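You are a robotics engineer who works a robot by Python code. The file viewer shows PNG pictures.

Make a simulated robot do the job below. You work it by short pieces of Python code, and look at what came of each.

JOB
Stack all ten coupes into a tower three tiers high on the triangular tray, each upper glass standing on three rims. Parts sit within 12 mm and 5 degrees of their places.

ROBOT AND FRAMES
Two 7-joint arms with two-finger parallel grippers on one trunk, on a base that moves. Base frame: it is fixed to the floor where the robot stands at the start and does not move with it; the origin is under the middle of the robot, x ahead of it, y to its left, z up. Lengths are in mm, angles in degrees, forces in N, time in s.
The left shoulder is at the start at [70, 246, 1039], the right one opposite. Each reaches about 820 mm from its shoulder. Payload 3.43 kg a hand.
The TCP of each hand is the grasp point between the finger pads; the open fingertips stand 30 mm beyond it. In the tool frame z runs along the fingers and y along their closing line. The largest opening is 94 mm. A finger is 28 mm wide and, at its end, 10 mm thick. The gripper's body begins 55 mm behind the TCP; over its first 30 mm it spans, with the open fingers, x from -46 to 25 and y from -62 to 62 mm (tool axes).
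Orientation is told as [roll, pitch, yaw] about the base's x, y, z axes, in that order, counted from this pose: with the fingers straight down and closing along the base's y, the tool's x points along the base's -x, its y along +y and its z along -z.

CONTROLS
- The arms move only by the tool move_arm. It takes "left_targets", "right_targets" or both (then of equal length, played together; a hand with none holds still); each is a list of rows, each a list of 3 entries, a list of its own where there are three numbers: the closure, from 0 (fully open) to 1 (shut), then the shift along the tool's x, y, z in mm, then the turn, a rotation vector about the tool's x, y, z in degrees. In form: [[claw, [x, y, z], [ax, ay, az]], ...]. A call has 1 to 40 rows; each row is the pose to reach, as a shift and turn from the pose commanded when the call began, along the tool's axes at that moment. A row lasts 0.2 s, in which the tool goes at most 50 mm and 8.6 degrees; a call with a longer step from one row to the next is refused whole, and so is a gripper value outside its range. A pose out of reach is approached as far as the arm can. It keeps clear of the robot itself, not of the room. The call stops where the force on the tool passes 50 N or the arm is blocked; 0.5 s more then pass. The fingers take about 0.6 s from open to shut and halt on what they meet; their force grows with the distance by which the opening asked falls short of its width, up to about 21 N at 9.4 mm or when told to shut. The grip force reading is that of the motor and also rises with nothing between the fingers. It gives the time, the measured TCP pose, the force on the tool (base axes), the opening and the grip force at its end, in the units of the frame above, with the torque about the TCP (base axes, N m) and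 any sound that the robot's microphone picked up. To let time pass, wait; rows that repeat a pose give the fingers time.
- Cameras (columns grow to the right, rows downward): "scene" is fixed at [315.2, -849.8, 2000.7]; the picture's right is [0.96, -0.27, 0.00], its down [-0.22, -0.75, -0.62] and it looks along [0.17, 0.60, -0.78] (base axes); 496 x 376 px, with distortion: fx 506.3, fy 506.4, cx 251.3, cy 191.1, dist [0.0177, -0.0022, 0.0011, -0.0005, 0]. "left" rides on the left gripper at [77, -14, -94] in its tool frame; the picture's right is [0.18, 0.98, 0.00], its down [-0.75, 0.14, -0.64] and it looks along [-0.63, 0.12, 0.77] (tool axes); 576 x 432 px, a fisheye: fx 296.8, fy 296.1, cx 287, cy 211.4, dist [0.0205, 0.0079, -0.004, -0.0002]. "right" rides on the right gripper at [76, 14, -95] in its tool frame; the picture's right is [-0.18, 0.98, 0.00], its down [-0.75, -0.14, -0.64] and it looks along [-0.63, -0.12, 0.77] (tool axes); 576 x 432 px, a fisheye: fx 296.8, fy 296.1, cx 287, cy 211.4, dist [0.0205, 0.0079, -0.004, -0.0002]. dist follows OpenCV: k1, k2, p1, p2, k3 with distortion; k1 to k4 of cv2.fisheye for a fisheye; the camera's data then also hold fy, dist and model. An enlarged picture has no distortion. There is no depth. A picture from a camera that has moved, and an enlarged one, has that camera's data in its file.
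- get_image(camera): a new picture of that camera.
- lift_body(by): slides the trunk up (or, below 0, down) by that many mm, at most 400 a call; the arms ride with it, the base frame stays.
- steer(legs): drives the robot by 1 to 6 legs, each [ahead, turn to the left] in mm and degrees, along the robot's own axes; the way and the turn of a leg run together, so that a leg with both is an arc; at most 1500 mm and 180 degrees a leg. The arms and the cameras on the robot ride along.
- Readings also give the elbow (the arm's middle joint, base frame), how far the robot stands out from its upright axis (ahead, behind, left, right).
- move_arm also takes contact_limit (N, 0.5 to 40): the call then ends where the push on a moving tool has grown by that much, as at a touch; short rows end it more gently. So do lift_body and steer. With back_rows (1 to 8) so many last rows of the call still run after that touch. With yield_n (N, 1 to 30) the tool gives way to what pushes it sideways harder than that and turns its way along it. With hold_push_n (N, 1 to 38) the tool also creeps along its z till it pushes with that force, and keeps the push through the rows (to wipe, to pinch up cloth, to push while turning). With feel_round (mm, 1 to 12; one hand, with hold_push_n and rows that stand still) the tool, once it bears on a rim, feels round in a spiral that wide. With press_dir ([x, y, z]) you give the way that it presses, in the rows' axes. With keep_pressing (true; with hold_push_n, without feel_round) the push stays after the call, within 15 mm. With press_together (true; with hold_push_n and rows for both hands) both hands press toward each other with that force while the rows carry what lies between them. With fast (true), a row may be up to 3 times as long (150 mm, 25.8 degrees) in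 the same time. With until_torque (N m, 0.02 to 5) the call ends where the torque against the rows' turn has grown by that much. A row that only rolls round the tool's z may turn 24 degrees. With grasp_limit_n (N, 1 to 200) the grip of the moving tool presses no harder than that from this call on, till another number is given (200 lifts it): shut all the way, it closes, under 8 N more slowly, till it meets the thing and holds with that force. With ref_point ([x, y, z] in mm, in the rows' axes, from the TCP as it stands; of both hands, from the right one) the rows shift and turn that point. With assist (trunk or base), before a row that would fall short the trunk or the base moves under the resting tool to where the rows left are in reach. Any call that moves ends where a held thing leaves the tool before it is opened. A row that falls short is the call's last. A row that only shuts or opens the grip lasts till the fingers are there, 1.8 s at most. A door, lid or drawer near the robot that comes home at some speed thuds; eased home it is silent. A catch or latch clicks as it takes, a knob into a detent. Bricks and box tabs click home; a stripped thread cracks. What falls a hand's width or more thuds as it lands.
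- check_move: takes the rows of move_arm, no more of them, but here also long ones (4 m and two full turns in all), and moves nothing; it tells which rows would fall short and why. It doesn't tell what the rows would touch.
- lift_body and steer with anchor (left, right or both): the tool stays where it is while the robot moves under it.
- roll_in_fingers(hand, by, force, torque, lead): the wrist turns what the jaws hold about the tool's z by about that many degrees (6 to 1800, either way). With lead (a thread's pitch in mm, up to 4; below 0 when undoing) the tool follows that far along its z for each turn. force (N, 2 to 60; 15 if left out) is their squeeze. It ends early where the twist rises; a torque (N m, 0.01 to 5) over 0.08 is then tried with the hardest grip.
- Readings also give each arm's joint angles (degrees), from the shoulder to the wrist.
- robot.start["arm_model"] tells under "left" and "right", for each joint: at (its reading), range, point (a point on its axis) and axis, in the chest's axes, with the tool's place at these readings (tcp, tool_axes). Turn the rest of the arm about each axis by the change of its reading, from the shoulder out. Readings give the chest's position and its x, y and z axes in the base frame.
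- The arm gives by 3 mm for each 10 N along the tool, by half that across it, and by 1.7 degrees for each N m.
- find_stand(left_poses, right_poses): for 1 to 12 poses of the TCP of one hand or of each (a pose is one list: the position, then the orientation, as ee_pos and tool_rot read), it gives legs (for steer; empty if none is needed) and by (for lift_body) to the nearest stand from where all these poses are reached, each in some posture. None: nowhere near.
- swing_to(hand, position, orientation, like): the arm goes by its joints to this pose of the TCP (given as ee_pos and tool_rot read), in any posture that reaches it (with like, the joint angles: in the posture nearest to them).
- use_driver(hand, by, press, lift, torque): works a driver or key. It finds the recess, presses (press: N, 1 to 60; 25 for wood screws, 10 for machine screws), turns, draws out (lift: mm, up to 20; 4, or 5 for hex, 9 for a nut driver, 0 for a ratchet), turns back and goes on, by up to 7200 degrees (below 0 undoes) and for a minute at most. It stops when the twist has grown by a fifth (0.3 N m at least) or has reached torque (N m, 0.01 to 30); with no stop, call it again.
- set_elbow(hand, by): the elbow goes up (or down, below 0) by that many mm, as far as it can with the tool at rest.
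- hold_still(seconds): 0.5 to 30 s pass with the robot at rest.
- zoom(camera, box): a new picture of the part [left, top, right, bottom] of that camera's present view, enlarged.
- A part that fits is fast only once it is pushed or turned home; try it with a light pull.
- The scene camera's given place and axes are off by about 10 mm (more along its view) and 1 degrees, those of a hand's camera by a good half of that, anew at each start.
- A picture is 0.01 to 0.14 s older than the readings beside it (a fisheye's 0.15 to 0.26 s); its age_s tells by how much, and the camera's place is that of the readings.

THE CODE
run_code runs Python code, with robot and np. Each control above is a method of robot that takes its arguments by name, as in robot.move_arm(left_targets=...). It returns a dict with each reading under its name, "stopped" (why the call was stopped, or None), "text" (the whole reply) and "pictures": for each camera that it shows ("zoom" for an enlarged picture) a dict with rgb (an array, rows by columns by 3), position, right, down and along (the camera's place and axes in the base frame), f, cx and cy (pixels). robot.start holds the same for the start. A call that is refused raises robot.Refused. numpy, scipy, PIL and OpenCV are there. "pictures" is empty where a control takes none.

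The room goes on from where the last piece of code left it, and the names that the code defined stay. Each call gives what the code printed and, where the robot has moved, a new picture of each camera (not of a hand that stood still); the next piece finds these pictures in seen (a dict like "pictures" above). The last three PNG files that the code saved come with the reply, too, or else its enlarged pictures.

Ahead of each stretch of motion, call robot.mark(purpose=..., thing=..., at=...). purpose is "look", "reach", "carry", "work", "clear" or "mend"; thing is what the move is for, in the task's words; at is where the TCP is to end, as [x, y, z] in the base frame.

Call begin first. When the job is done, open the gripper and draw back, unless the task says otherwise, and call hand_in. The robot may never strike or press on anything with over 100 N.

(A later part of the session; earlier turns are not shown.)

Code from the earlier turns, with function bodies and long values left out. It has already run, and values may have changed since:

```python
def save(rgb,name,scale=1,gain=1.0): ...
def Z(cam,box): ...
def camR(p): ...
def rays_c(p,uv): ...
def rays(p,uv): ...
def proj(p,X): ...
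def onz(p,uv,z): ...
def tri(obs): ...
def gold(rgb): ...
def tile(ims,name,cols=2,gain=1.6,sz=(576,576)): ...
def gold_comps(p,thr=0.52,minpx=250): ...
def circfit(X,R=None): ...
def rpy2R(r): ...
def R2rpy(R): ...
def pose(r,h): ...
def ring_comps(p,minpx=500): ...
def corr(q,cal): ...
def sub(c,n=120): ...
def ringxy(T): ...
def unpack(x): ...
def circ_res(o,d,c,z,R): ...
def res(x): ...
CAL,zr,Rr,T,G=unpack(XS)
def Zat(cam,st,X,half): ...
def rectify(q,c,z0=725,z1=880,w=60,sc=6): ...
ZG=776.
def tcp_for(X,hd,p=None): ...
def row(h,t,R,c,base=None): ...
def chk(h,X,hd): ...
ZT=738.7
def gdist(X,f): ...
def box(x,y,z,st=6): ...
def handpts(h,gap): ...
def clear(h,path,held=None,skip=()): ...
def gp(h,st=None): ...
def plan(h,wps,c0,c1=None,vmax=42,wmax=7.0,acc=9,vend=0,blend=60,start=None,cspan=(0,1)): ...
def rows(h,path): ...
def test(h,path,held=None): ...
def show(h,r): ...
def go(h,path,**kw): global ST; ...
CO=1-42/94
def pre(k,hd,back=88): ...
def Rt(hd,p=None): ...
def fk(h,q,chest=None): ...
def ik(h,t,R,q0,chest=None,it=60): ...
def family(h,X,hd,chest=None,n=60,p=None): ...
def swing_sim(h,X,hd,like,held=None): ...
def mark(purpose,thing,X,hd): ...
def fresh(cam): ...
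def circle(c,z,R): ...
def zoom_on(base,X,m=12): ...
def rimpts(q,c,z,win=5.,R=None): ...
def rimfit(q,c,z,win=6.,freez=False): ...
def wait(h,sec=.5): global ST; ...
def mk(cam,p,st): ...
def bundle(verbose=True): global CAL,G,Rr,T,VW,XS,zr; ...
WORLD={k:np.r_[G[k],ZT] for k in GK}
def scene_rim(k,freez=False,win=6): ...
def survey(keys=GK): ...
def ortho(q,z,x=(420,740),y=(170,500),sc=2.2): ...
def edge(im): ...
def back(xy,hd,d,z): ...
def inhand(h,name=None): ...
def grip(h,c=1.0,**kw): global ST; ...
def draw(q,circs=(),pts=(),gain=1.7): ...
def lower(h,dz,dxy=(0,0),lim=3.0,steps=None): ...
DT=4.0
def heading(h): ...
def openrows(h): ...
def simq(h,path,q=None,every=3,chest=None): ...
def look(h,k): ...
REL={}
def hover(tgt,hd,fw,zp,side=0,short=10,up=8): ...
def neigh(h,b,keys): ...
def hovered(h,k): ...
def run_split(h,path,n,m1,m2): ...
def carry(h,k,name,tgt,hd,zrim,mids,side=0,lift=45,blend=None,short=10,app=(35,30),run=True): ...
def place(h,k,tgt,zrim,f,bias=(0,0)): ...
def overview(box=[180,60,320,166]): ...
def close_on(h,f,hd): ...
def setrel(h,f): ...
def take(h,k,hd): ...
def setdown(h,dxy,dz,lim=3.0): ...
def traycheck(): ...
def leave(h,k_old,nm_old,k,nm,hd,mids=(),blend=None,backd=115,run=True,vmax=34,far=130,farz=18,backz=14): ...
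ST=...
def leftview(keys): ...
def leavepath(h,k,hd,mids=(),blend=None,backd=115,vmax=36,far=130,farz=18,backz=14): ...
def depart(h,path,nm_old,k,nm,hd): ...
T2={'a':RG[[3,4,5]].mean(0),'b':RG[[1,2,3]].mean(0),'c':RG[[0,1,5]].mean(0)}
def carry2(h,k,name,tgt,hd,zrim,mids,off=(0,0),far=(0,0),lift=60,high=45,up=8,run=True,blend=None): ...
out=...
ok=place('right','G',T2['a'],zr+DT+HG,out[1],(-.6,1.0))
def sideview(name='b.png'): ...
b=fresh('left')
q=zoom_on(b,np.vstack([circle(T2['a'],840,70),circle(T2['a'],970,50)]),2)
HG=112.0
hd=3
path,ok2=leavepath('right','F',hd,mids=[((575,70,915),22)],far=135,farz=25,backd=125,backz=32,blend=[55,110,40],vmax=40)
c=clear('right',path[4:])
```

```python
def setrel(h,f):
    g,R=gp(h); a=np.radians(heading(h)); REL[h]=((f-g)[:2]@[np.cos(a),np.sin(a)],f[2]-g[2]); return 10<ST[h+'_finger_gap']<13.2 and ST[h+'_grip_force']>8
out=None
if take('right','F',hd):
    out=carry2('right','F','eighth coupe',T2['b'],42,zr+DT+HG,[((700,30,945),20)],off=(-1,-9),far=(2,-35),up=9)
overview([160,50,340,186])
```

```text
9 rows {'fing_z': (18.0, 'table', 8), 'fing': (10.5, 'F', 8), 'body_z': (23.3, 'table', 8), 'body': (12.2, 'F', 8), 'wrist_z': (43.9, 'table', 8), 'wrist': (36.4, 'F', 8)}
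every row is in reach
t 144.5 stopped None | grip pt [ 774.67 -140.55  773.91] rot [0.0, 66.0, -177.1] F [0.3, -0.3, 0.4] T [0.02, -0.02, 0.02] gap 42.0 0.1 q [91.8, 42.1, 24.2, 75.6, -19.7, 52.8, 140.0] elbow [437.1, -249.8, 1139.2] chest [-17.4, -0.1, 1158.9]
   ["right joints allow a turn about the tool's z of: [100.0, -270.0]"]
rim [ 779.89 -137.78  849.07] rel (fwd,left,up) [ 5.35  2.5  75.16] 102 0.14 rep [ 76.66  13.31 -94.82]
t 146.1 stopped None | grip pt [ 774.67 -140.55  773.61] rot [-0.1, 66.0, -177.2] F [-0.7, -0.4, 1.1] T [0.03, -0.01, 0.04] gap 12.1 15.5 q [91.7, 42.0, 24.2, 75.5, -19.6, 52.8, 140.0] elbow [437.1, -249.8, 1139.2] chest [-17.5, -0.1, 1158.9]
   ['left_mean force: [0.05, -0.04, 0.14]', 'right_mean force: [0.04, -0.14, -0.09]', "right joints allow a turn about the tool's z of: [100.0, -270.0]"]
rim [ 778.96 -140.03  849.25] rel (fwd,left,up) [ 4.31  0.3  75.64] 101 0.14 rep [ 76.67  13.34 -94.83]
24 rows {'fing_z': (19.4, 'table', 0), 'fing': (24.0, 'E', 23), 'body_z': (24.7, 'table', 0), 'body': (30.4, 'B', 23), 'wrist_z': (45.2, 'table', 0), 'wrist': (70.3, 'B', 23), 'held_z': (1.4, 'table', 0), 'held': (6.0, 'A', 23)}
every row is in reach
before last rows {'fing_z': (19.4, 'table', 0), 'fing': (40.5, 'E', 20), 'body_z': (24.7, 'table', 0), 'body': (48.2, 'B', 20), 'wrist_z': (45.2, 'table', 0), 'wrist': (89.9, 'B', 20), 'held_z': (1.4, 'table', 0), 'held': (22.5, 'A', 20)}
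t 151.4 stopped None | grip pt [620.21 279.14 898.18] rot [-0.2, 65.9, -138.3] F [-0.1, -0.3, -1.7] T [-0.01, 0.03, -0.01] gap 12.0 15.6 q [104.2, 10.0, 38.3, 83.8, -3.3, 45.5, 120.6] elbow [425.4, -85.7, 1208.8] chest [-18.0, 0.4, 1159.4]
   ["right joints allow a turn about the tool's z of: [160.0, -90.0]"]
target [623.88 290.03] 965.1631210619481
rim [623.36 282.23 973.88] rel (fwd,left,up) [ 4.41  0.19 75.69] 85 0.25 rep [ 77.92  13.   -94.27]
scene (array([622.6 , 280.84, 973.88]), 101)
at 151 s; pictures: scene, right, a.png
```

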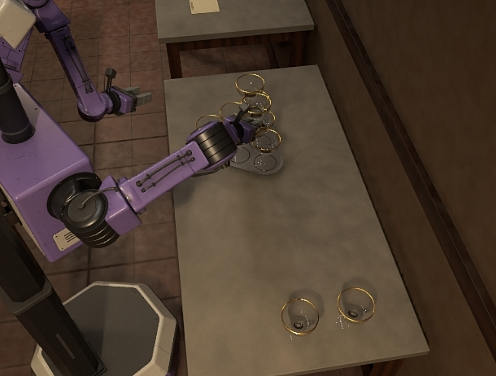

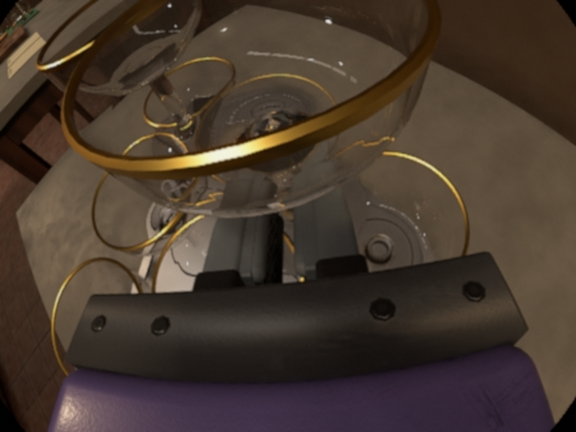

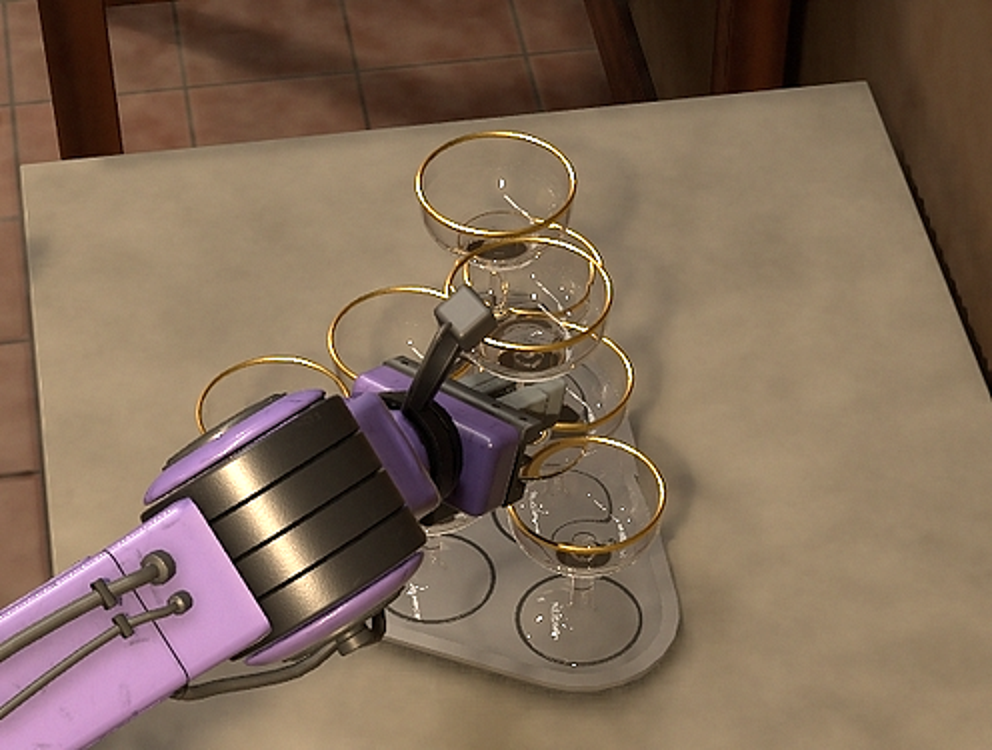

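```python
ok=place('right','F',T2['b'],zr+DT+HG,out[1],(-.3,0)); survey('GE'); leftview('FG')
hd=-38; path,ok2=leavepath('right','I',hd,mids=[((520,40,915),15)],far=0,backd=120,backz=32,blend=[55,110],vmax=40)
overview([160,50,340,186])
```

```text
t 153.8 stopped stopped in row 9 (right hand): the force on the tool changed by as much as was asked; the commanded pose now lies on the row's line, as far along as the tool got | grip pt [620.53 287.33 890.81] rot [-0.1, 66.0, -138.3] F [0.2, -0.5, 0.4] T [-0.07, 0.01, -0.01] gap 12.0 16.5 q [102.2, 8.6, 38.6, 81.0, -3.1, 45.1, 120.5] elbow [424.5, -81.5, 1195.6] chest [-18.3, 0.2, 1159.4]
   ["right joints allow a turn about the tool's z of: [150.0, -90.0]", "stopped in row 9 (right hand): the force on the tool changed by as much as was asked; the commanded pose now lies on the row's line, as far along as the tool got"]
rim [623.56 290.36 966.46] rel (fwd,left,up) [ 4.28  0.25 75.65] 81 0.15 rep [ 75.07  13.11 -94.48]
F (array([-0.75, -1.13]), 109, 0.25)
placed ok True
G (array([-1.45, -0.98]), 142, 0.21)
E (array([-1.36, -0.37]), 129, 0.27)
left cam F (array([615.21, 290.21, 966.62]), array([-8.67,  0.18,  1.46]), 86, 0.18)
left cam G (array([630.44, 387.61, 965.18]), array([-1.75, -0.57,  0.02]), 178, 0.2)
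37 rows {'fing_z': (18.0, 'table', 36), 'fing': (9.4, 'I', 36), 'body_z': (23.3, 'table', 36), 'body': (9.8, 'I', 36), 'wrist_z': (43.9, 'table', 36), 'wrist': (33.9, 'I', 36)}
every row is in reach
{'fing_z': (28.0, 'table', 25), 'fing': (30.6, 'F', 0), 'body_z': (33.3, 'table', 25), 'body': (85.5, 'F', 0), 'wrist_z': (53.9, 'table', 25), 'wrist': (112.0, 'F', 0)}
0 [103.   9.  39.  82.  -3.  46. 120.] 0.0 1 [ 424.  -81. 1201.]
3 [108.  13.  37.  96.  -7.  54. 120.] 0.0 6 [ 426. -102. 1228.]
6 [117.  18.  33. 117. -11.  70. 119.] 0.0 7 [ 422. -136. 1267.]
9 [121.  21.  28. 128. -11.  86. 119.] 0.0 5 [ 419. -154. 1278.]
12 [121.  22.  22. 134. -13.  99. 122.] 0.0 4 [ 421. -165. 1278.]
15 [118.  24.  15. 136. -15. 109. 127.] 0.0 3 [ 428. -174. 1261.]
18 [114.  28.   8. 135. -16. 114. 132.] 0.0 2 [ 437. -193. 1236.]
21 [109.  35.   3. 131. -16. 115. 137.] 0.0 2 [ 440. -227. 1211.]
24 [107.  41.   1. 127. -14. 113. 141.] 0.0 2 [ 436. -258. 1195.]
27 [106.  45.  -0. 124. -13. 111. 142.] 0.0 1 [ 432. -277. 1186.]
30 [106.  47.  -1. 122. -13. 109. 142.] 0.0 1 [ 429. -284. 1185.]
33 [109.  52.  -3. 115. -13.  98. 142.] 0.0 4 [ 418. -311. 1188.]
36 [109.  54.  -3. 110. -12.  93. 142.] 0.0 1 [ 413. -322. 1186.]
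at 154 s; pictures: scene, right, a.png
```

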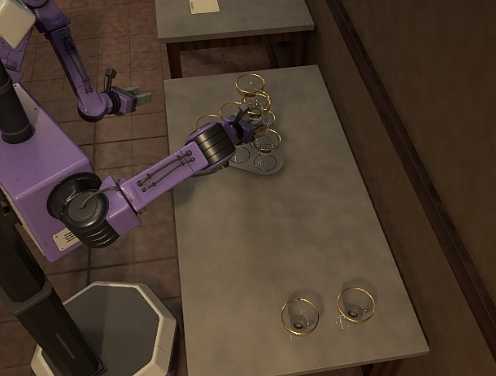

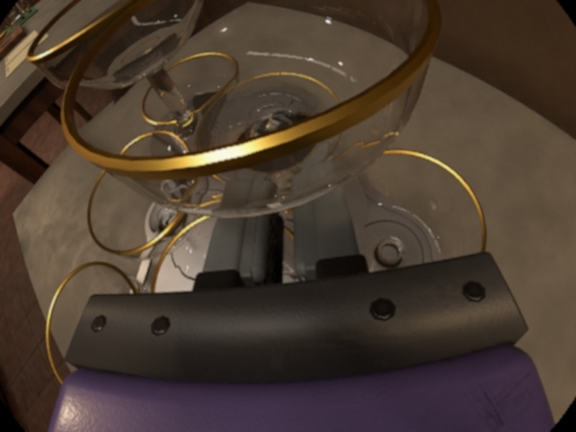

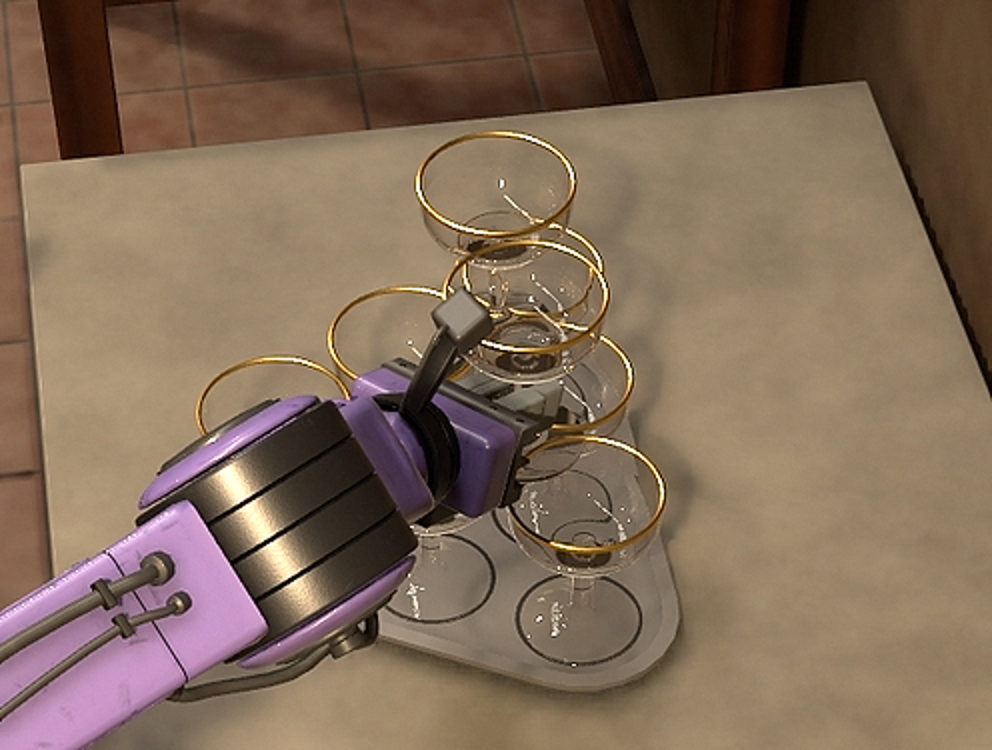

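```python
def leavepath(h,k,hd,mids=(),blend=None,backd=115,vmax=36,far=130,farz=18,backz=14):
    g,R=gp(h); h0=heading(h); pg=back(WORLD[k],hd,88,ZG+10)
    path=plan(h,[back(g,h0,backd,g[2]+backz)]+[(np.array(p,float),Rt(a)) for p,a in mids]+([back(WORLD[k],hd,far,ZG+farz)] if far else [])+[pg],CO,vmax=vmax,wmax=6,acc=6,blend=blend or [55]+[100]*len(mids)+[40])
    full=path+plan(h,[back(WORLD[k],hd,0,ZG)],CO,start=pg); ok=test(h,full); c=clear(h,path[4:]); print(c,simq(h,full,every=0)); return path,ok and min(c[n][0] for n in('fing','body','wrist'))>20
hd=-32; path,ok2=leavepath('right','I',hd,mids=[((520,40,915),15)],far=0,backd=120,backz=32,blend=[55,110],vmax=40)
if ok and ok2: depart('right',path,'eighth coupe','I','ninth coupe',hd)
survey(); leftview('FG'); overview([160,50,340,186])
```

```text
36 rows {'fing_z': (18.0, 'table', 35), 'fing': (9.4, 'I', 35), 'body_z': (23.3, 'table', 35), 'body': (9.8, 'I', 35), 'wrist_z': (43.9, 'table', 35), 'wrist': (33.9, 'I', 35)}
every row is in reach
{'fing_z': (28.0, 'table', 24), 'fing': (31.9, 'F', 0), 'body_z': (33.3, 'table', 24), 'body': (87.5, 'F', 0), 'wrist_z': (53.9, 'table', 24), 'wrist': (114.5, 'F', 0)} [109.93  52.69  -7.93 111.39 -17.7   91.06 146.01]
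t 154.3 stopped None | grip pt [620.53 287.53 890.41] rot [-0.1, 66.0, -138.3] F [0.5, 0.5, 0.4] T [0.0, 0.02, 0.0] gap 42.2 0.1 q [102.2, 8.5, 38.6, 80.9, -3.1, 45.1, 120.5] elbow [424.5, -81.5, 1195.6] chest [-18.2, 0.4, 1159.4]
   ['left_mean force: [0.05, -0.09, -0.2]', 'right_mean force: [0.34, 0.08, 0.5]', "right joints allow a turn about the tool's z of: [150.0, -90.0]"]
t 160.5 stopped None | grip pt [ 495.26 -315.27  786.43] rot [0.3, 66.1, 148.4] F [0.4, -0.5, -0.3] T [-0.03, -0.01, 0.03] gap 42.2 0.1 q [105.5, 45.1, -5.5, 124.6, -20.7, 110.1, 145.0] elbow [430.3, -278.3, 1186.2] chest [-18.0, -0.5, 1160.5]
   ["right joints allow a turn about the tool's z of: [60.0, -360.0]"]
[ 495.95 -315.61  786.  ]
A (array([-0.96, -0.3 ]), 79, 0.24)
B (array([-0.8 , -1.48]), 127, 0.24)
C (array([-0.8 , -1.02]), 104, 0.19)
D (array([-1.73,  0.07]), 47, 0.33)
E (array([-1.23, -0.33]), 139, 0.25)
F (array([-0.69, -1.15]), 127, 0.26)
G (array([-1.47, -0.98]), 143, 0.22)
H (array([-0.76, -2.5 ]), 140, 0.24)
I (array([-0.03, -0.06]), 146, 0.1)
J (array([-0.02,  0.03]), 170, 0.1)
left cam F (array([615.43, 290.21, 966.69]), array([-8.45,  0.18,  1.53]), 88, 0.17)
left cam G (array([630.28, 387.61, 965.31]), array([-1.91, -0.57,  0.15]), 176, 0.18)
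at 160 s; pictures: scene, right, a.png
```

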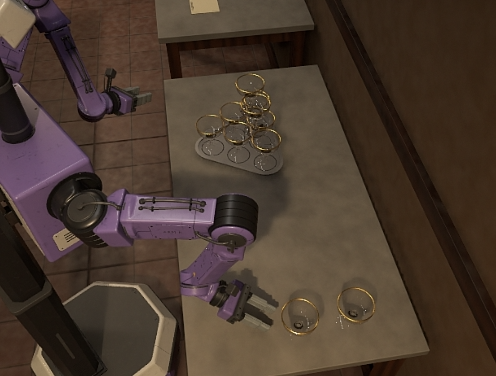

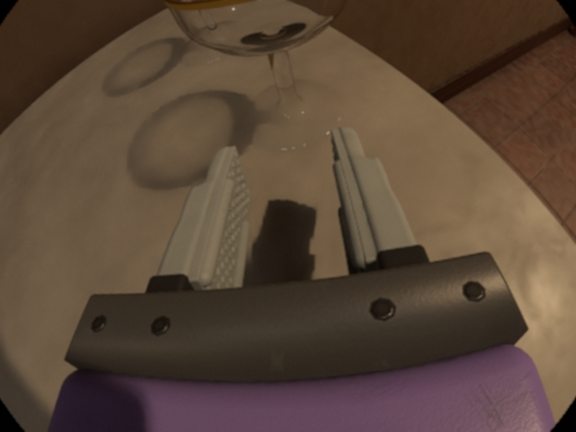

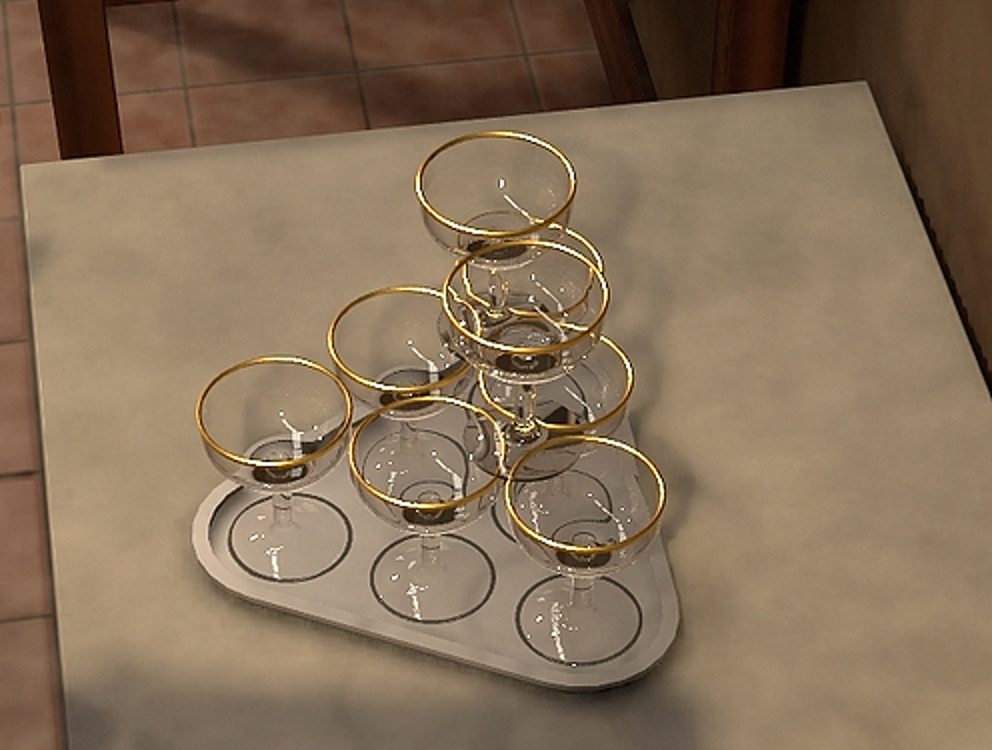

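```python
out=None
if take('right','I',hd):
    out=carry2('right','I','ninth coupe',T2['c'],42,zr+DT+HG,[((505,40,940),20),((485,315,942),42)],off=(-8,.7),far=(-26,0),high=34,up=9,blend=[40,130,45,20])
overview([160,50,340,186])
```

```text
9 rows {'fing_z': (18.0, 'table', 8), 'fing': (10.5, 'I', 8), 'body_z': (23.3, 'table', 8), 'body': (12.2, 'I', 8), 'wrist_z': (43.9, 'table', 8), 'wrist': (36.4, 'I', 8)}
every row is in reach
t 162.6 stopped None | grip pt [ 569.67 -361.45  775.53] rot [0.3, 66.1, 148.5] F [0.4, 0.3, -0.2] T [0.01, 0.0, 0.01] gap 42.2 0.1 q [109.5, 53.1, -7.3, 111.3, -18.2, 91.6, 145.2] elbow [414.6, -316.2, 1189.5] chest [-18.1, -0.5, 1160.5]
   ["right joints allow a turn about the tool's z of: [50.0, -230.0]"]
rim [ 571.82 -363.6   848.16] rel (fwd,left,up) [ 2.95 -0.7  72.63] 107 0.14 rep [ 76.14  13.59 -94.93]
t 163.9 stopped None | grip pt [ 569.86 -361.57  775.73] rot [0.2, 66.1, 148.3] F [0.0, 0.3, 0.2] T [-0.03, 0.0, 0.02] gap 12.0 15.3 q [108.7, 52.5, -7.1, 110.9, -17.8, 91.5, 146.1] elbow [417.1, -316.2, 1187.7] chest [-19.8, 0.1, 1163.0]
   ['left_mean force: [-0.05, -0.2, -0.15]', 'right_mean force: [0.07, -0.1, 0.19]', "right joints allow a turn about the tool's z of: [50.0, -230.0]"]
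rim [ 571.73 -362.4   849.03] rel (fwd,left,up) [ 2.02  0.28 73.3 ] 108 0.14 rep [ 76.14  13.76 -94.94]
33 rows {'fing_z': (21.6, 'table', 0), 'fing': (26.5, 'B', 32), 'body_z': (26.7, 'table', 0), 'body': (31.8, 'H', 32), 'wrist_z': (47.3, 'table', 0), 'wrist': (68.1, 'H', 32), 'held_z': (3.6, 'table', 0), 'held': (8.5, 'B', 32)}
every row is in reach
before last rows {'fing_z': (21.6, 'table', 0), 'fing': (43.5, 'H', 29), 'body_z': (26.7, 'table', 0), 'body': (50.6, 'H', 29), 'wrist_z': (47.3, 'table', 0), 'wrist': (86.6, 'H', 29), 'held_z': (3.6, 'table', 0), 'held': (25.5, 'B', 29)}
t 171.0 stopped None | grip pt [535.44 346.5  902.98] rot [0.0, 65.9, -138.3] F [0.0, -0.1, -1.5] T [-0.01, 0.01, -0.05] gap 12.0 15.6 q [103.0, -1.3, 43.7, 83.5, 5.0, 56.8, 111.5] elbow [397.4, -31.3, 1203.5] chest [-17.4, 0.2, 1159.9]
   ["right joints allow a turn about the tool's z of: [150.0, -70.0]"]
target [543.03 346.3 ] 965.1631210619481
rim [537.04 348.38 975.89] rel (fwd,left,up) [ 2.44  0.34 72.91] 96 0.23 rep [ 77.07  15.41 -94.41]
scene (array([536.65, 345.41, 975.89]), 112)
at 171 s; pictures: scene, right, a.png
```

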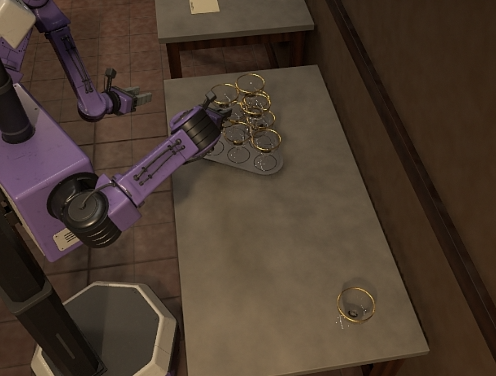

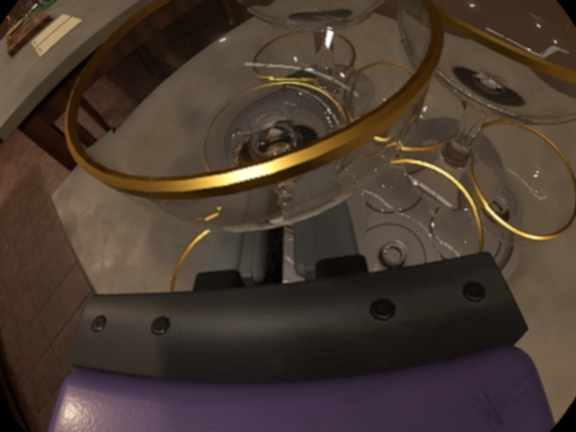

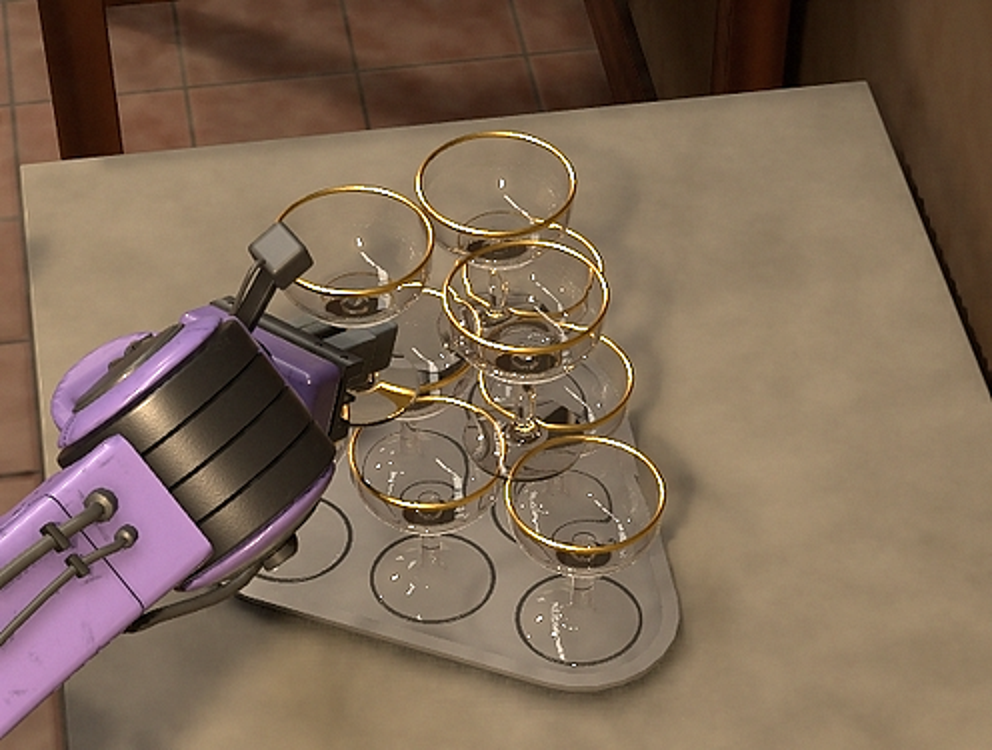

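```python
ok=place('right','I',T2['c'],zr+DT+HG,out[1],(-.6,1.3)); survey('GF'); leftview('I')
hd=-16; path,ok2=leavepath('right','J',hd,mids=[((480,70,920),22)],far=135,farz=25,backd=135,backz=34,blend=[55,110,40],vmax=40)
if ok and ok2: depart('right',path,'ninth coupe','J','tenth coupe',hd)
survey(); leftview('IFG'); overview([160,50,340,186])
```

```text
t 173.6 stopped stopped in row 10 (right hand): the force on the tool changed by as much as was asked; the commanded pose now lies on the row's line, as far along as the tool got | grip pt [540.15 344.91 892.11] rot [-0.1, 66.0, -138.4] F [0.2, -0.3, 0.0] T [0.02, -0.02, -0.02] gap 12.0 16.0 q [101.2, -1.1, 43.3, 81.9, 3.4, 56.2, 112.2] elbow [401.2, -35.2, 1196.4] chest [-17.7, -0.0, 1159.9]
   ["right joints allow a turn about the tool's z of: [150.0, -70.0]", "stopped in row 10 (right hand): the force on the tool changed by as much as was asked; the commanded pose now lies on the row's line, as far along as the tool got"]
rim [541.67 346.54 965.2 ] rel (fwd,left,up) [ 2.22  0.21 73.1 ] 102 0.2 rep [ 76.43  15.11 -94.86]
I (array([-0.84, -2.04]), 114, 0.23)
placed ok True
G (array([-1.49, -1.  ]), 145, 0.21)
F (array([-0.65, -1.12]), 126, 0.26)
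left cam I (array([542.08, 344.38, 965.22]), array([-0.96, -1.92,  0.05]), 112, 0.19)
38 rows {'fing_z': (18.0, 'table', 37), 'fing': (9.4, 'J', 37), 'body_z': (23.3, 'table', 37), 'body': (9.8, 'J', 37), 'wrist_z': (43.9, 'table', 37), 'wrist': (33.9, 'J', 37)}
every row is in reach
{'fing_z': (28.0, 'table', 26), 'fing': (28.7, 'I', 0), 'body_z': (33.3, 'table', 26), 'body': (83.0, 'I', 0), 'wrist_z': (53.9, 'table', 26), 'wrist': (109.5, 'I', 0)} [103.62  49.29  -5.39  84.97 -20.92  60.44 159.58]
t 174.1 stopped None | grip pt [540.15 345.11 891.91] rot [-0.1, 66.0, -138.4] F [0.0, 0.3, -0.4] T [0.0, 0.02, 0.03] gap 42.1 0.0 q [101.2, -1.1, 43.3, 81.9, 3.4, 56.2, 112.2] elbow [397.3, -33.5, 1195.0] chest [-17.5, 0.2, 1159.9]
   ['left_mean force: [-0.08, -0.08, 0.02]', 'right_mean force: [-0.24, 0.45, -0.03]', "right joints allow a turn about the tool's z of: [150.0, -70.0]"]
t 180.8 stopped None | grip pt [ 633.02 -341.52  785.31] rot [0.1, 66.0, 164.6] F [0.5, 0.9, -0.6] T [0.01, 0.01, -0.01] gap 42.1 0.0 q [112.7, 51.4, -11.8, 104.6, -28.6, 77.6, 151.3] elbow [413.8, -315.0, 1201.5] chest [-17.4, -0.0, 1160.3]
   ["right joints allow a turn about the tool's z of: [110.0, -240.0]"]
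[ 631.14 -341.79  786.  ]
A (array([-0.96, -0.3 ]), 79, 0.26)
B (array([-0.8 , -1.46]), 122, 0.34)
C (array([-0.7 , -0.71]), 46, 0.28)
D (array([-1.75,  0.04]), 47, 0.33)
E (array([-1.22, -0.33]), 140, 0.26)
F (array([-0.68, -1.16]), 124, 0.26)
G (array([-1.48, -1.01]), 143, 0.2)
H (array([-0.63, -2.49]), 126, 0.24)
I (array([-0.82, -2.1 ]), 146, 0.21)
J (array([-0.02,  0.03]), 171, 0.09)
left cam I (array([542.14, 344.6 , 965.  ]), array([-0.89, -1.7 , -0.16]), 117, 0.16)
left cam F (array([595.94, 294.14, 970.16]), array([-27.93,   4.11,   4.99]), 76, 0.29)
left cam G (array([630.24, 387.85, 965.17]), array([-1.95, -0.33,  0.  ]), 171, 0.25)
at 181 s; pictures: scene, right, a.png
```

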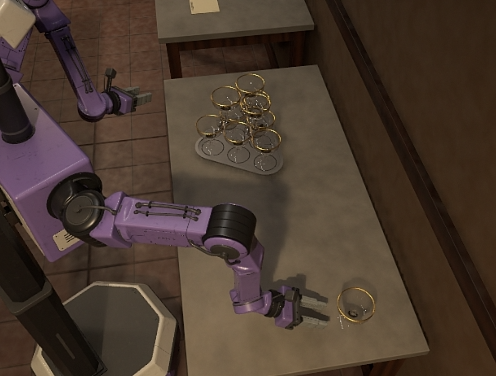

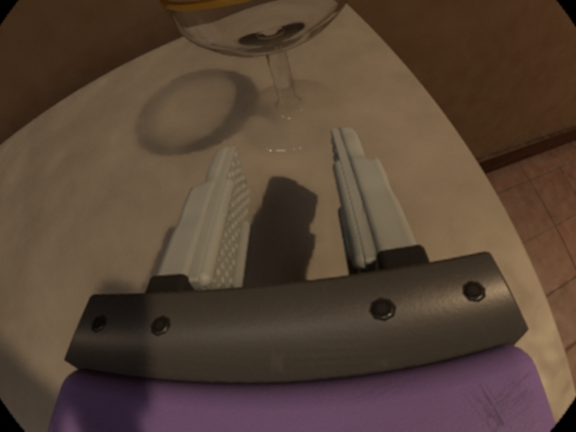

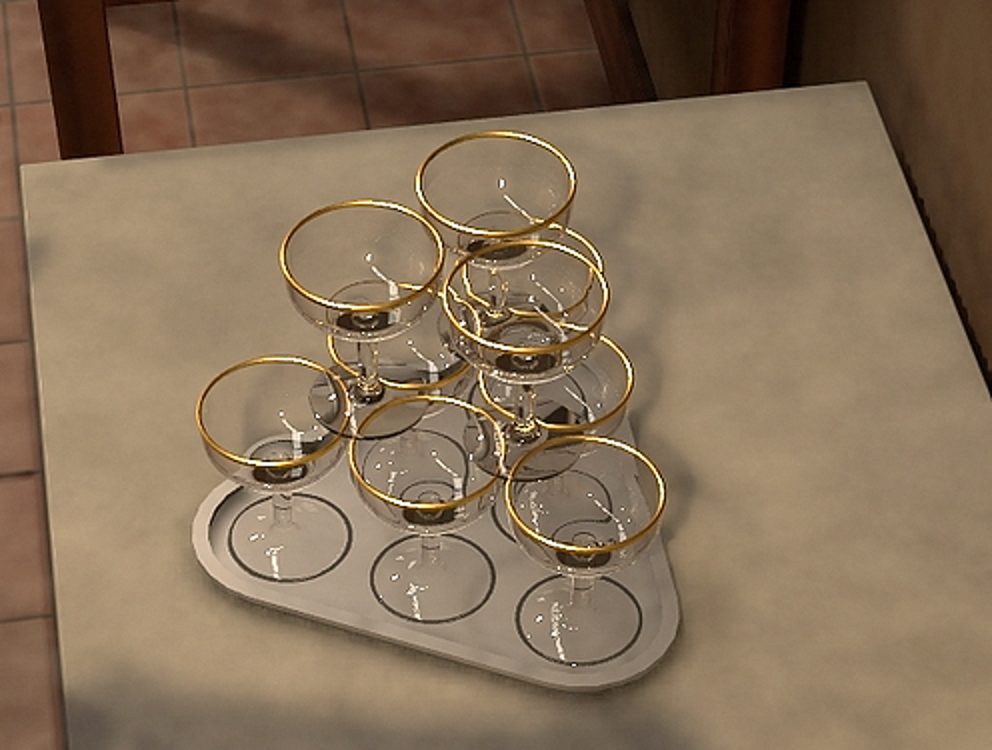

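```python
out=None
if take('right','J',hd):
    out=carry2('right','J','tenth coupe',T[:2],42,zr+DT+2*HG,[((635,30,1055),18)],up=10,high=48)
overview([160,30,340,166])
```

```text
9 rows {'fing_z': (18.0, 'table', 8), 'fing': (10.5, 'J', 8), 'body_z': (23.3, 'table', 8), 'body': (12.2, 'J', 8), 'wrist_z': (43.9, 'table', 8), 'wrist': (36.4, 'J', 8)}
every row is in reach
t 182.9 stopped None | grip pt [ 713.58 -367.85  776.38] rot [0.1, 65.9, 164.0] F [0.0, 0.2, 0.3] T [-0.01, 0.01, 0.02] gap 42.1 0.0 q [104.3, 55.6, -0.1, 85.4, -23.3, 60.2, 152.8] elbow [413.8, -325.6, 1170.9] chest [-17.9, -1.0, 1160.0]
   ["right joints allow a turn about the tool's z of: [40.0, -360.0]"]
rim [ 719.28 -367.85  849.58] rel (fwd,left,up) [ 5.48  1.58 73.2 ] 105 0.14 rep [ 76.21  12.58 -95.81]
t 184.4 stopped None | grip pt [ 713.37 -365.61  777.31] rot [-0.1, 66.0, 163.5] F [-0.1, 0.5, 1.8] T [0.0, -0.02, 0.02] gap 12.0 16.2 q [104.3, 55.4, 0.1, 85.4, -22.6, 60.2, 152.5] elbow [411.0, -323.4, 1172.9] chest [-18.1, -0.9, 1160.1]
   ['left_mean force: [-0.15, -0.05, -0.15]', 'right_mean force: [0.03, 0.04, 0.45]', "right joints allow a turn about the tool's z of: [40.0, -360.0]"]
rim [ 716.43 -366.29  849.74] rel (fwd,left,up) [ 3.13  0.21 72.43] 109 0.12 rep [ 75.72  14.88 -94.74]
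32 rows {'fing_z': (23.2, 'table', 0), 'fing': (28.0, 'F', 31), 'body_z': (28.5, 'table', 0), 'body': (33.5, 'I', 31), 'wrist_z': (49.1, 'table', 0), 'wrist': (68.8, 'I', 31), 'held_z': (5.3, 'table', 0), 'held': (10.0, 'F', 31)}
every row is in reach
before last rows {'fing_z': (23.2, 'table', 0), 'fing': (49.5, 'F', 28), 'body_z': (28.5, 'table', 0), 'body': (55.0, 'I', 28), 'wrist_z': (49.1, 'table', 0), 'wrist': (88.5, 'I', 28), 'held_z': (5.3, 'table', 0), 'held': (31.5, 'F', 28)}
t 191.2 stopped None | grip pt [ 599.08  339.79 1014.91] rot [-0.9, 66.0, -138.8] F [-0.6, -0.2, -2.1] T [-0.01, 0.02, -0.03] gap 12.0 15.9 q [124.0, -5.4, 31.5, 83.0, 24.0, 35.0, 123.7] elbow [359.8, -33.3, 1297.5] chest [-17.8, -0.7, 1159.5]
   ["right joints allow a turn about the tool's z of: [160.0, -40.0]"]
target [599.7 341.5] 1077.163121061948
rim [ 601.5   341.76 1087.33] rel (fwd,left,up) [ 3.12 -0.17 72.42] 103 0.2 rep [ 75.38  12.65 -95.19]
scene (array([ 599.97,  338.62, 1087.33]), 106)
at 191 s; pictures: scene, right, a.png
```

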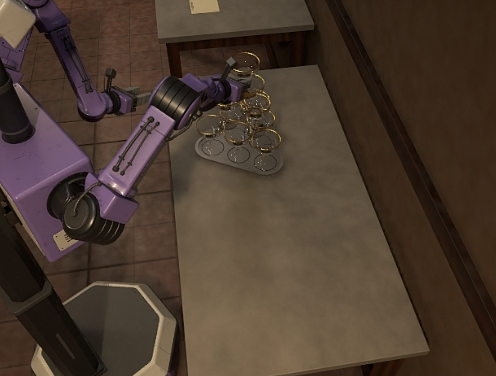

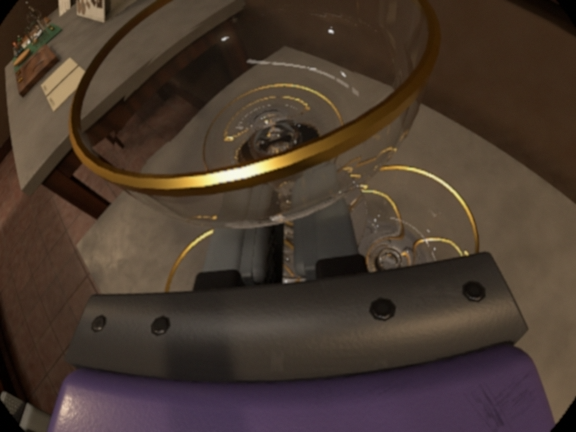

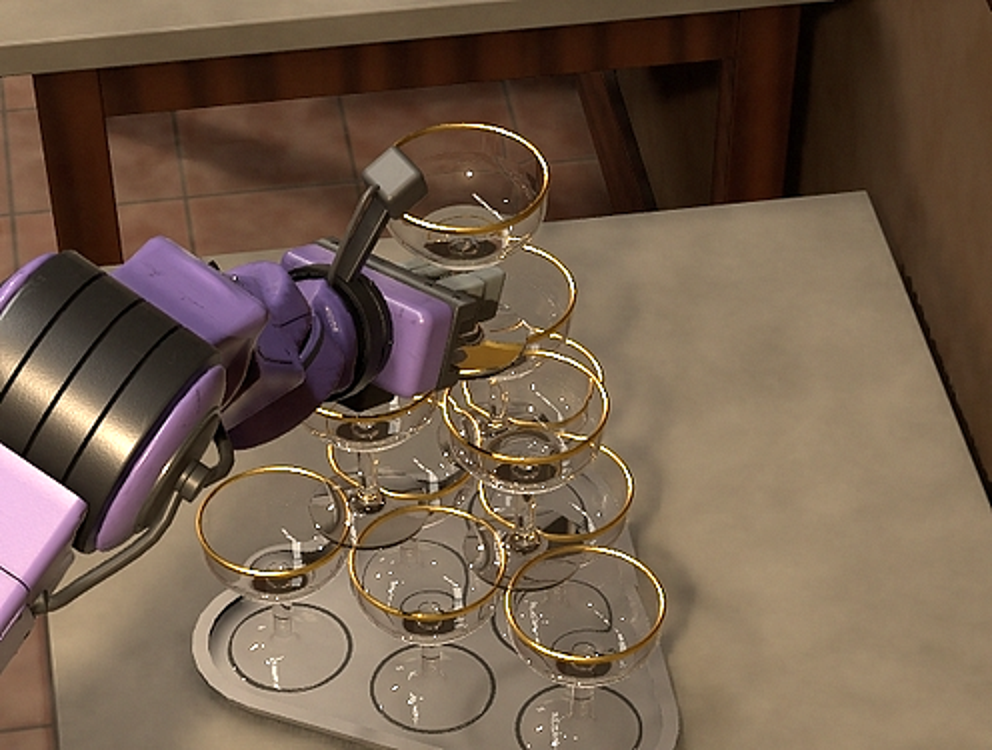

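```python
ok=place('right','J',T[:2],zr+DT+2*HG,out[1],(.5,1.5)); survey('FEH')
g,R=gp('right'); h0=heading('right'); end=back(g,h0,215,g[2]+60)
path=plan('right',[back(g,h0,80,g[2]+16),end],CO,vmax=30,wmax=5,acc=5,blend=30); ok2=test('right',path)
b=fresh('left'); q=zoom_on(b,np.vstack([circle(T[:2],850,110),circle(T[:2],1000,70)]),2); save(q['rgb'],'b.png',1.8,2.0)
```

```text
t 193.3 stopped stopped in row 8 (right hand): the force on the tool changed by as much as was asked; the commanded pose now lies on the row's line, as far along as the tool got | grip pt [ 596.4   339.57 1006.43] rot [-0.6, 66.1, -138.6] F [0.2, 0.3, 0.5] T [-0.06, -0.02, -0.01] gap 12.0 16.1 q [122.8, -5.4, 31.6, 82.9, 22.4, 36.2, 124.1] elbow [363.9, -34.3, 1295.9] chest [-18.1, -1.0, 1159.5]
   ["right joints allow a turn about the tool's z of: [160.0, -40.0]", "stopped in row 8 (right hand): the force on the tool changed by as much as was asked; the commanded pose now lies on the row's line, as far along as the tool got"]
rim [ 598.67  341.57 1078.79] rel (fwd,left,up) [ 3.02 -0.03 72.36] 101 0.19 rep [ 75.97  13.91 -94.55]
J (array([-1.05, -1.26]), 105, 0.3)
placed ok True
F (array([-0.85, -1.07]), 143, 0.31)
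E (array([-1.24, -0.33]), 151, 0.26)
H (array([-0.65, -2.47]), 108, 0.27)
15 rows {'fing_z': (248.9, 'table', 0), 'fing': (9.2, 'J', 0), 'body_z': (254.0, 'table', 0), 'body': (15.8, 'J', 0), 'wrist_z': (274.7, 'table', 0), 'wrist': (40.5, 'J', 0)}
every row is in reach
at 193 s; pictures: scene, right, b.png
```

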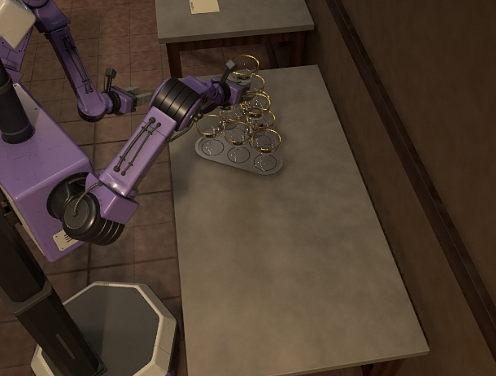

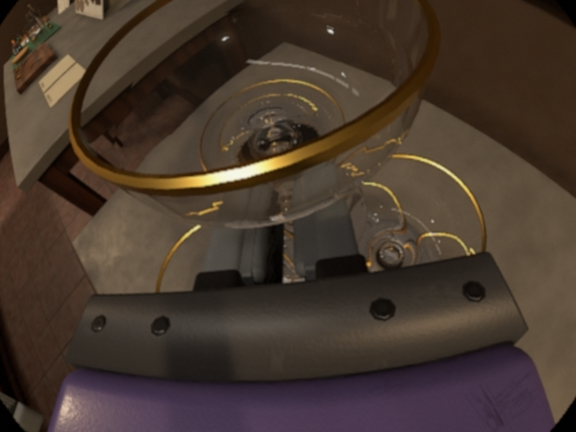

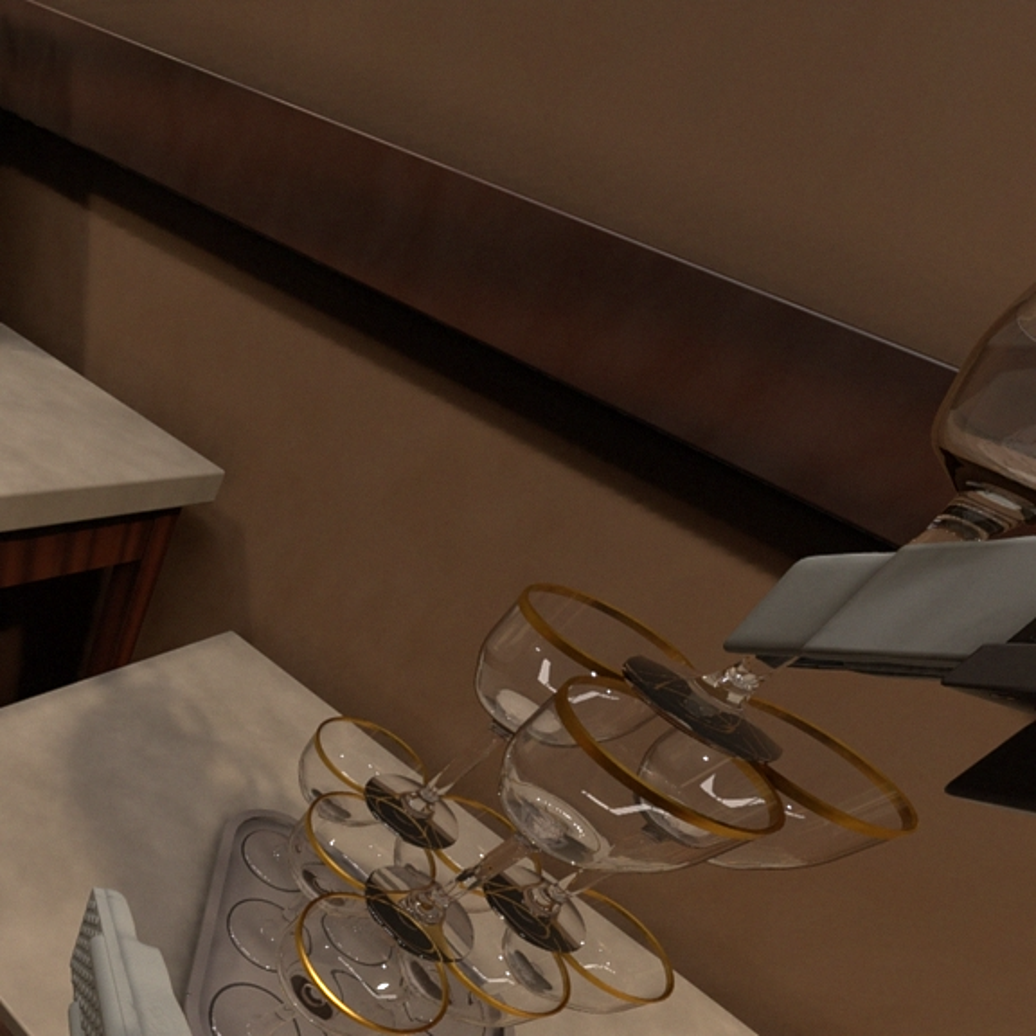

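```python
path=plan('right',[back(g,h0,80,g[2]+16),end],CO,0.0,cspan=(.35,.9),vmax=30,wmax=5,acc=5,blend=30)
if ok and test('right',path):
    mark('clear','tenth coupe',end[0],h0); grip('right',CO); go('right',path)
RN=ringxy(T); ideal={'H':RN[0],'B':RN[1],'E':RN[2],'A':RN[3],'D':RN[4],'C':RN[5],'G':RN[[3,4,5]].mean(0),'F':RN[[1,2,3]].mean(0),'I':RN[[0,1,5]].mean(0),'J':T[:2]}
for k in 'HBEADCGFIJ':
    q,f=scene_rim(k,win=4.); print(k,f and (f[0],'off',round(float(np.linalg.norm(f[0][:2]-ideal[k])),1),len(f[1]),round(f[2],2)))
leftview('HCDGI'); traycheck()
b=fresh('left'); q=zoom_on(b,np.vstack([circle(T[:2],742,150),circle(T[:2],1000,70)]),2); save(q['rgb'],'b.png',1.8,2.0)
overview([160,40,350,184])
```

```text
15 rows {'fing_z': (248.9, 'table', 0), 'fing': (9.2, 'J', 0), 'body_z': (254.0, 'table', 0), 'body': (15.8, 'J', 0), 'wrist_z': (274.7, 'table', 0), 'wrist': (40.5, 'J', 0)}
every row is in reach
t 193.9 stopped None | grip pt [ 596.4   339.87 1006.13] rot [-0.6, 66.1, -138.6] F [0.5, 0.1, -1.1] T [0.02, 0.04, -0.02] gap 41.9 0.0 q [122.8, -5.4, 31.6, 82.9, 22.4, 36.1, 124.1] elbow [363.9, -34.3, 1295.9] chest [-18.0, -0.8, 1159.5]
   ['left_mean force: [0.17, 0.23, 0.27]', 'right_mean force: [0.07, 0.18, 0.46]', "right joints allow a turn about the tool's z of: [160.0, -40.0]"]
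t 197.3 stopped None | grip pt [ 437.57  195.68 1066.78] rot [0.1, 65.9, -137.7] F [0.7, 0.3, 1.1] T [0.0, -0.01, 0.03] gap 93.9 0.1 q [155.0, 7.5, 37.9, 135.3, 18.1, 56.7, 128.5] elbow [295.3, -139.7, 1413.4] chest [-18.0, -1.0, 1159.6]
   ["right joints allow a turn about the tool's z of: [190.0, -330.0]"]
H (array([485.66, 348.62, 853.16]), 'off', 4.3, 66, 0.32)
B (array([566.41, 293.4 , 853.16]), 'off', 3.1, 125, 0.33)
E (array([646.83, 238.21, 853.16]), 'off', 3.1, 140, 0.25)
A (array([655.4 , 336.4 , 853.16]), 'off', 0.7, 80, 0.25)
D (array([662.99, 434.86, 853.16]), 'off', 2.5, 47, 0.35)
C (array([576.13, 393.5 , 853.16]), 'off', 1.9, 45, 0.37)
G (array([630.72, 387.57, 965.16]), 'off', 0.9, 94, 0.28)
F (array([623.19, 289.04, 965.16]), 'off', 2.3, 131, 0.32)
I (array([542.27, 344.22, 965.16]), 'off', 3.0, 121, 0.24)
J (array([ 598.44,  340.44, 1077.16]), 'off', 1.6, 155, 0.32)
left cam H (array([484.94, 349.43, 853.15]), array([-1.43, -1.66, -0.01]), 140, 0.22)
left cam C (array([572.31, 392.59, 853.91]), array([-3.21, -0.39,  0.75]), 101, 0.26)
left cam D (array([660.77, 433.9 , 853.83]), array([-3.9 , -0.96,  0.67]), 117, 0.16)
left cam G (array([620.74, 386.8 , 967.01]), array([-11.44,  -1.38,   1.85]), 125, 0.2)
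left cam I (array([542.68, 344.2 , 964.91]), array([-0.35, -2.1 , -0.25]), 120, 0.19)
ring 1 [-0.06  0.02]
ring 2 [0.09 0.07]
at 197 s; pictures: scene, right, b.png, a.png
```

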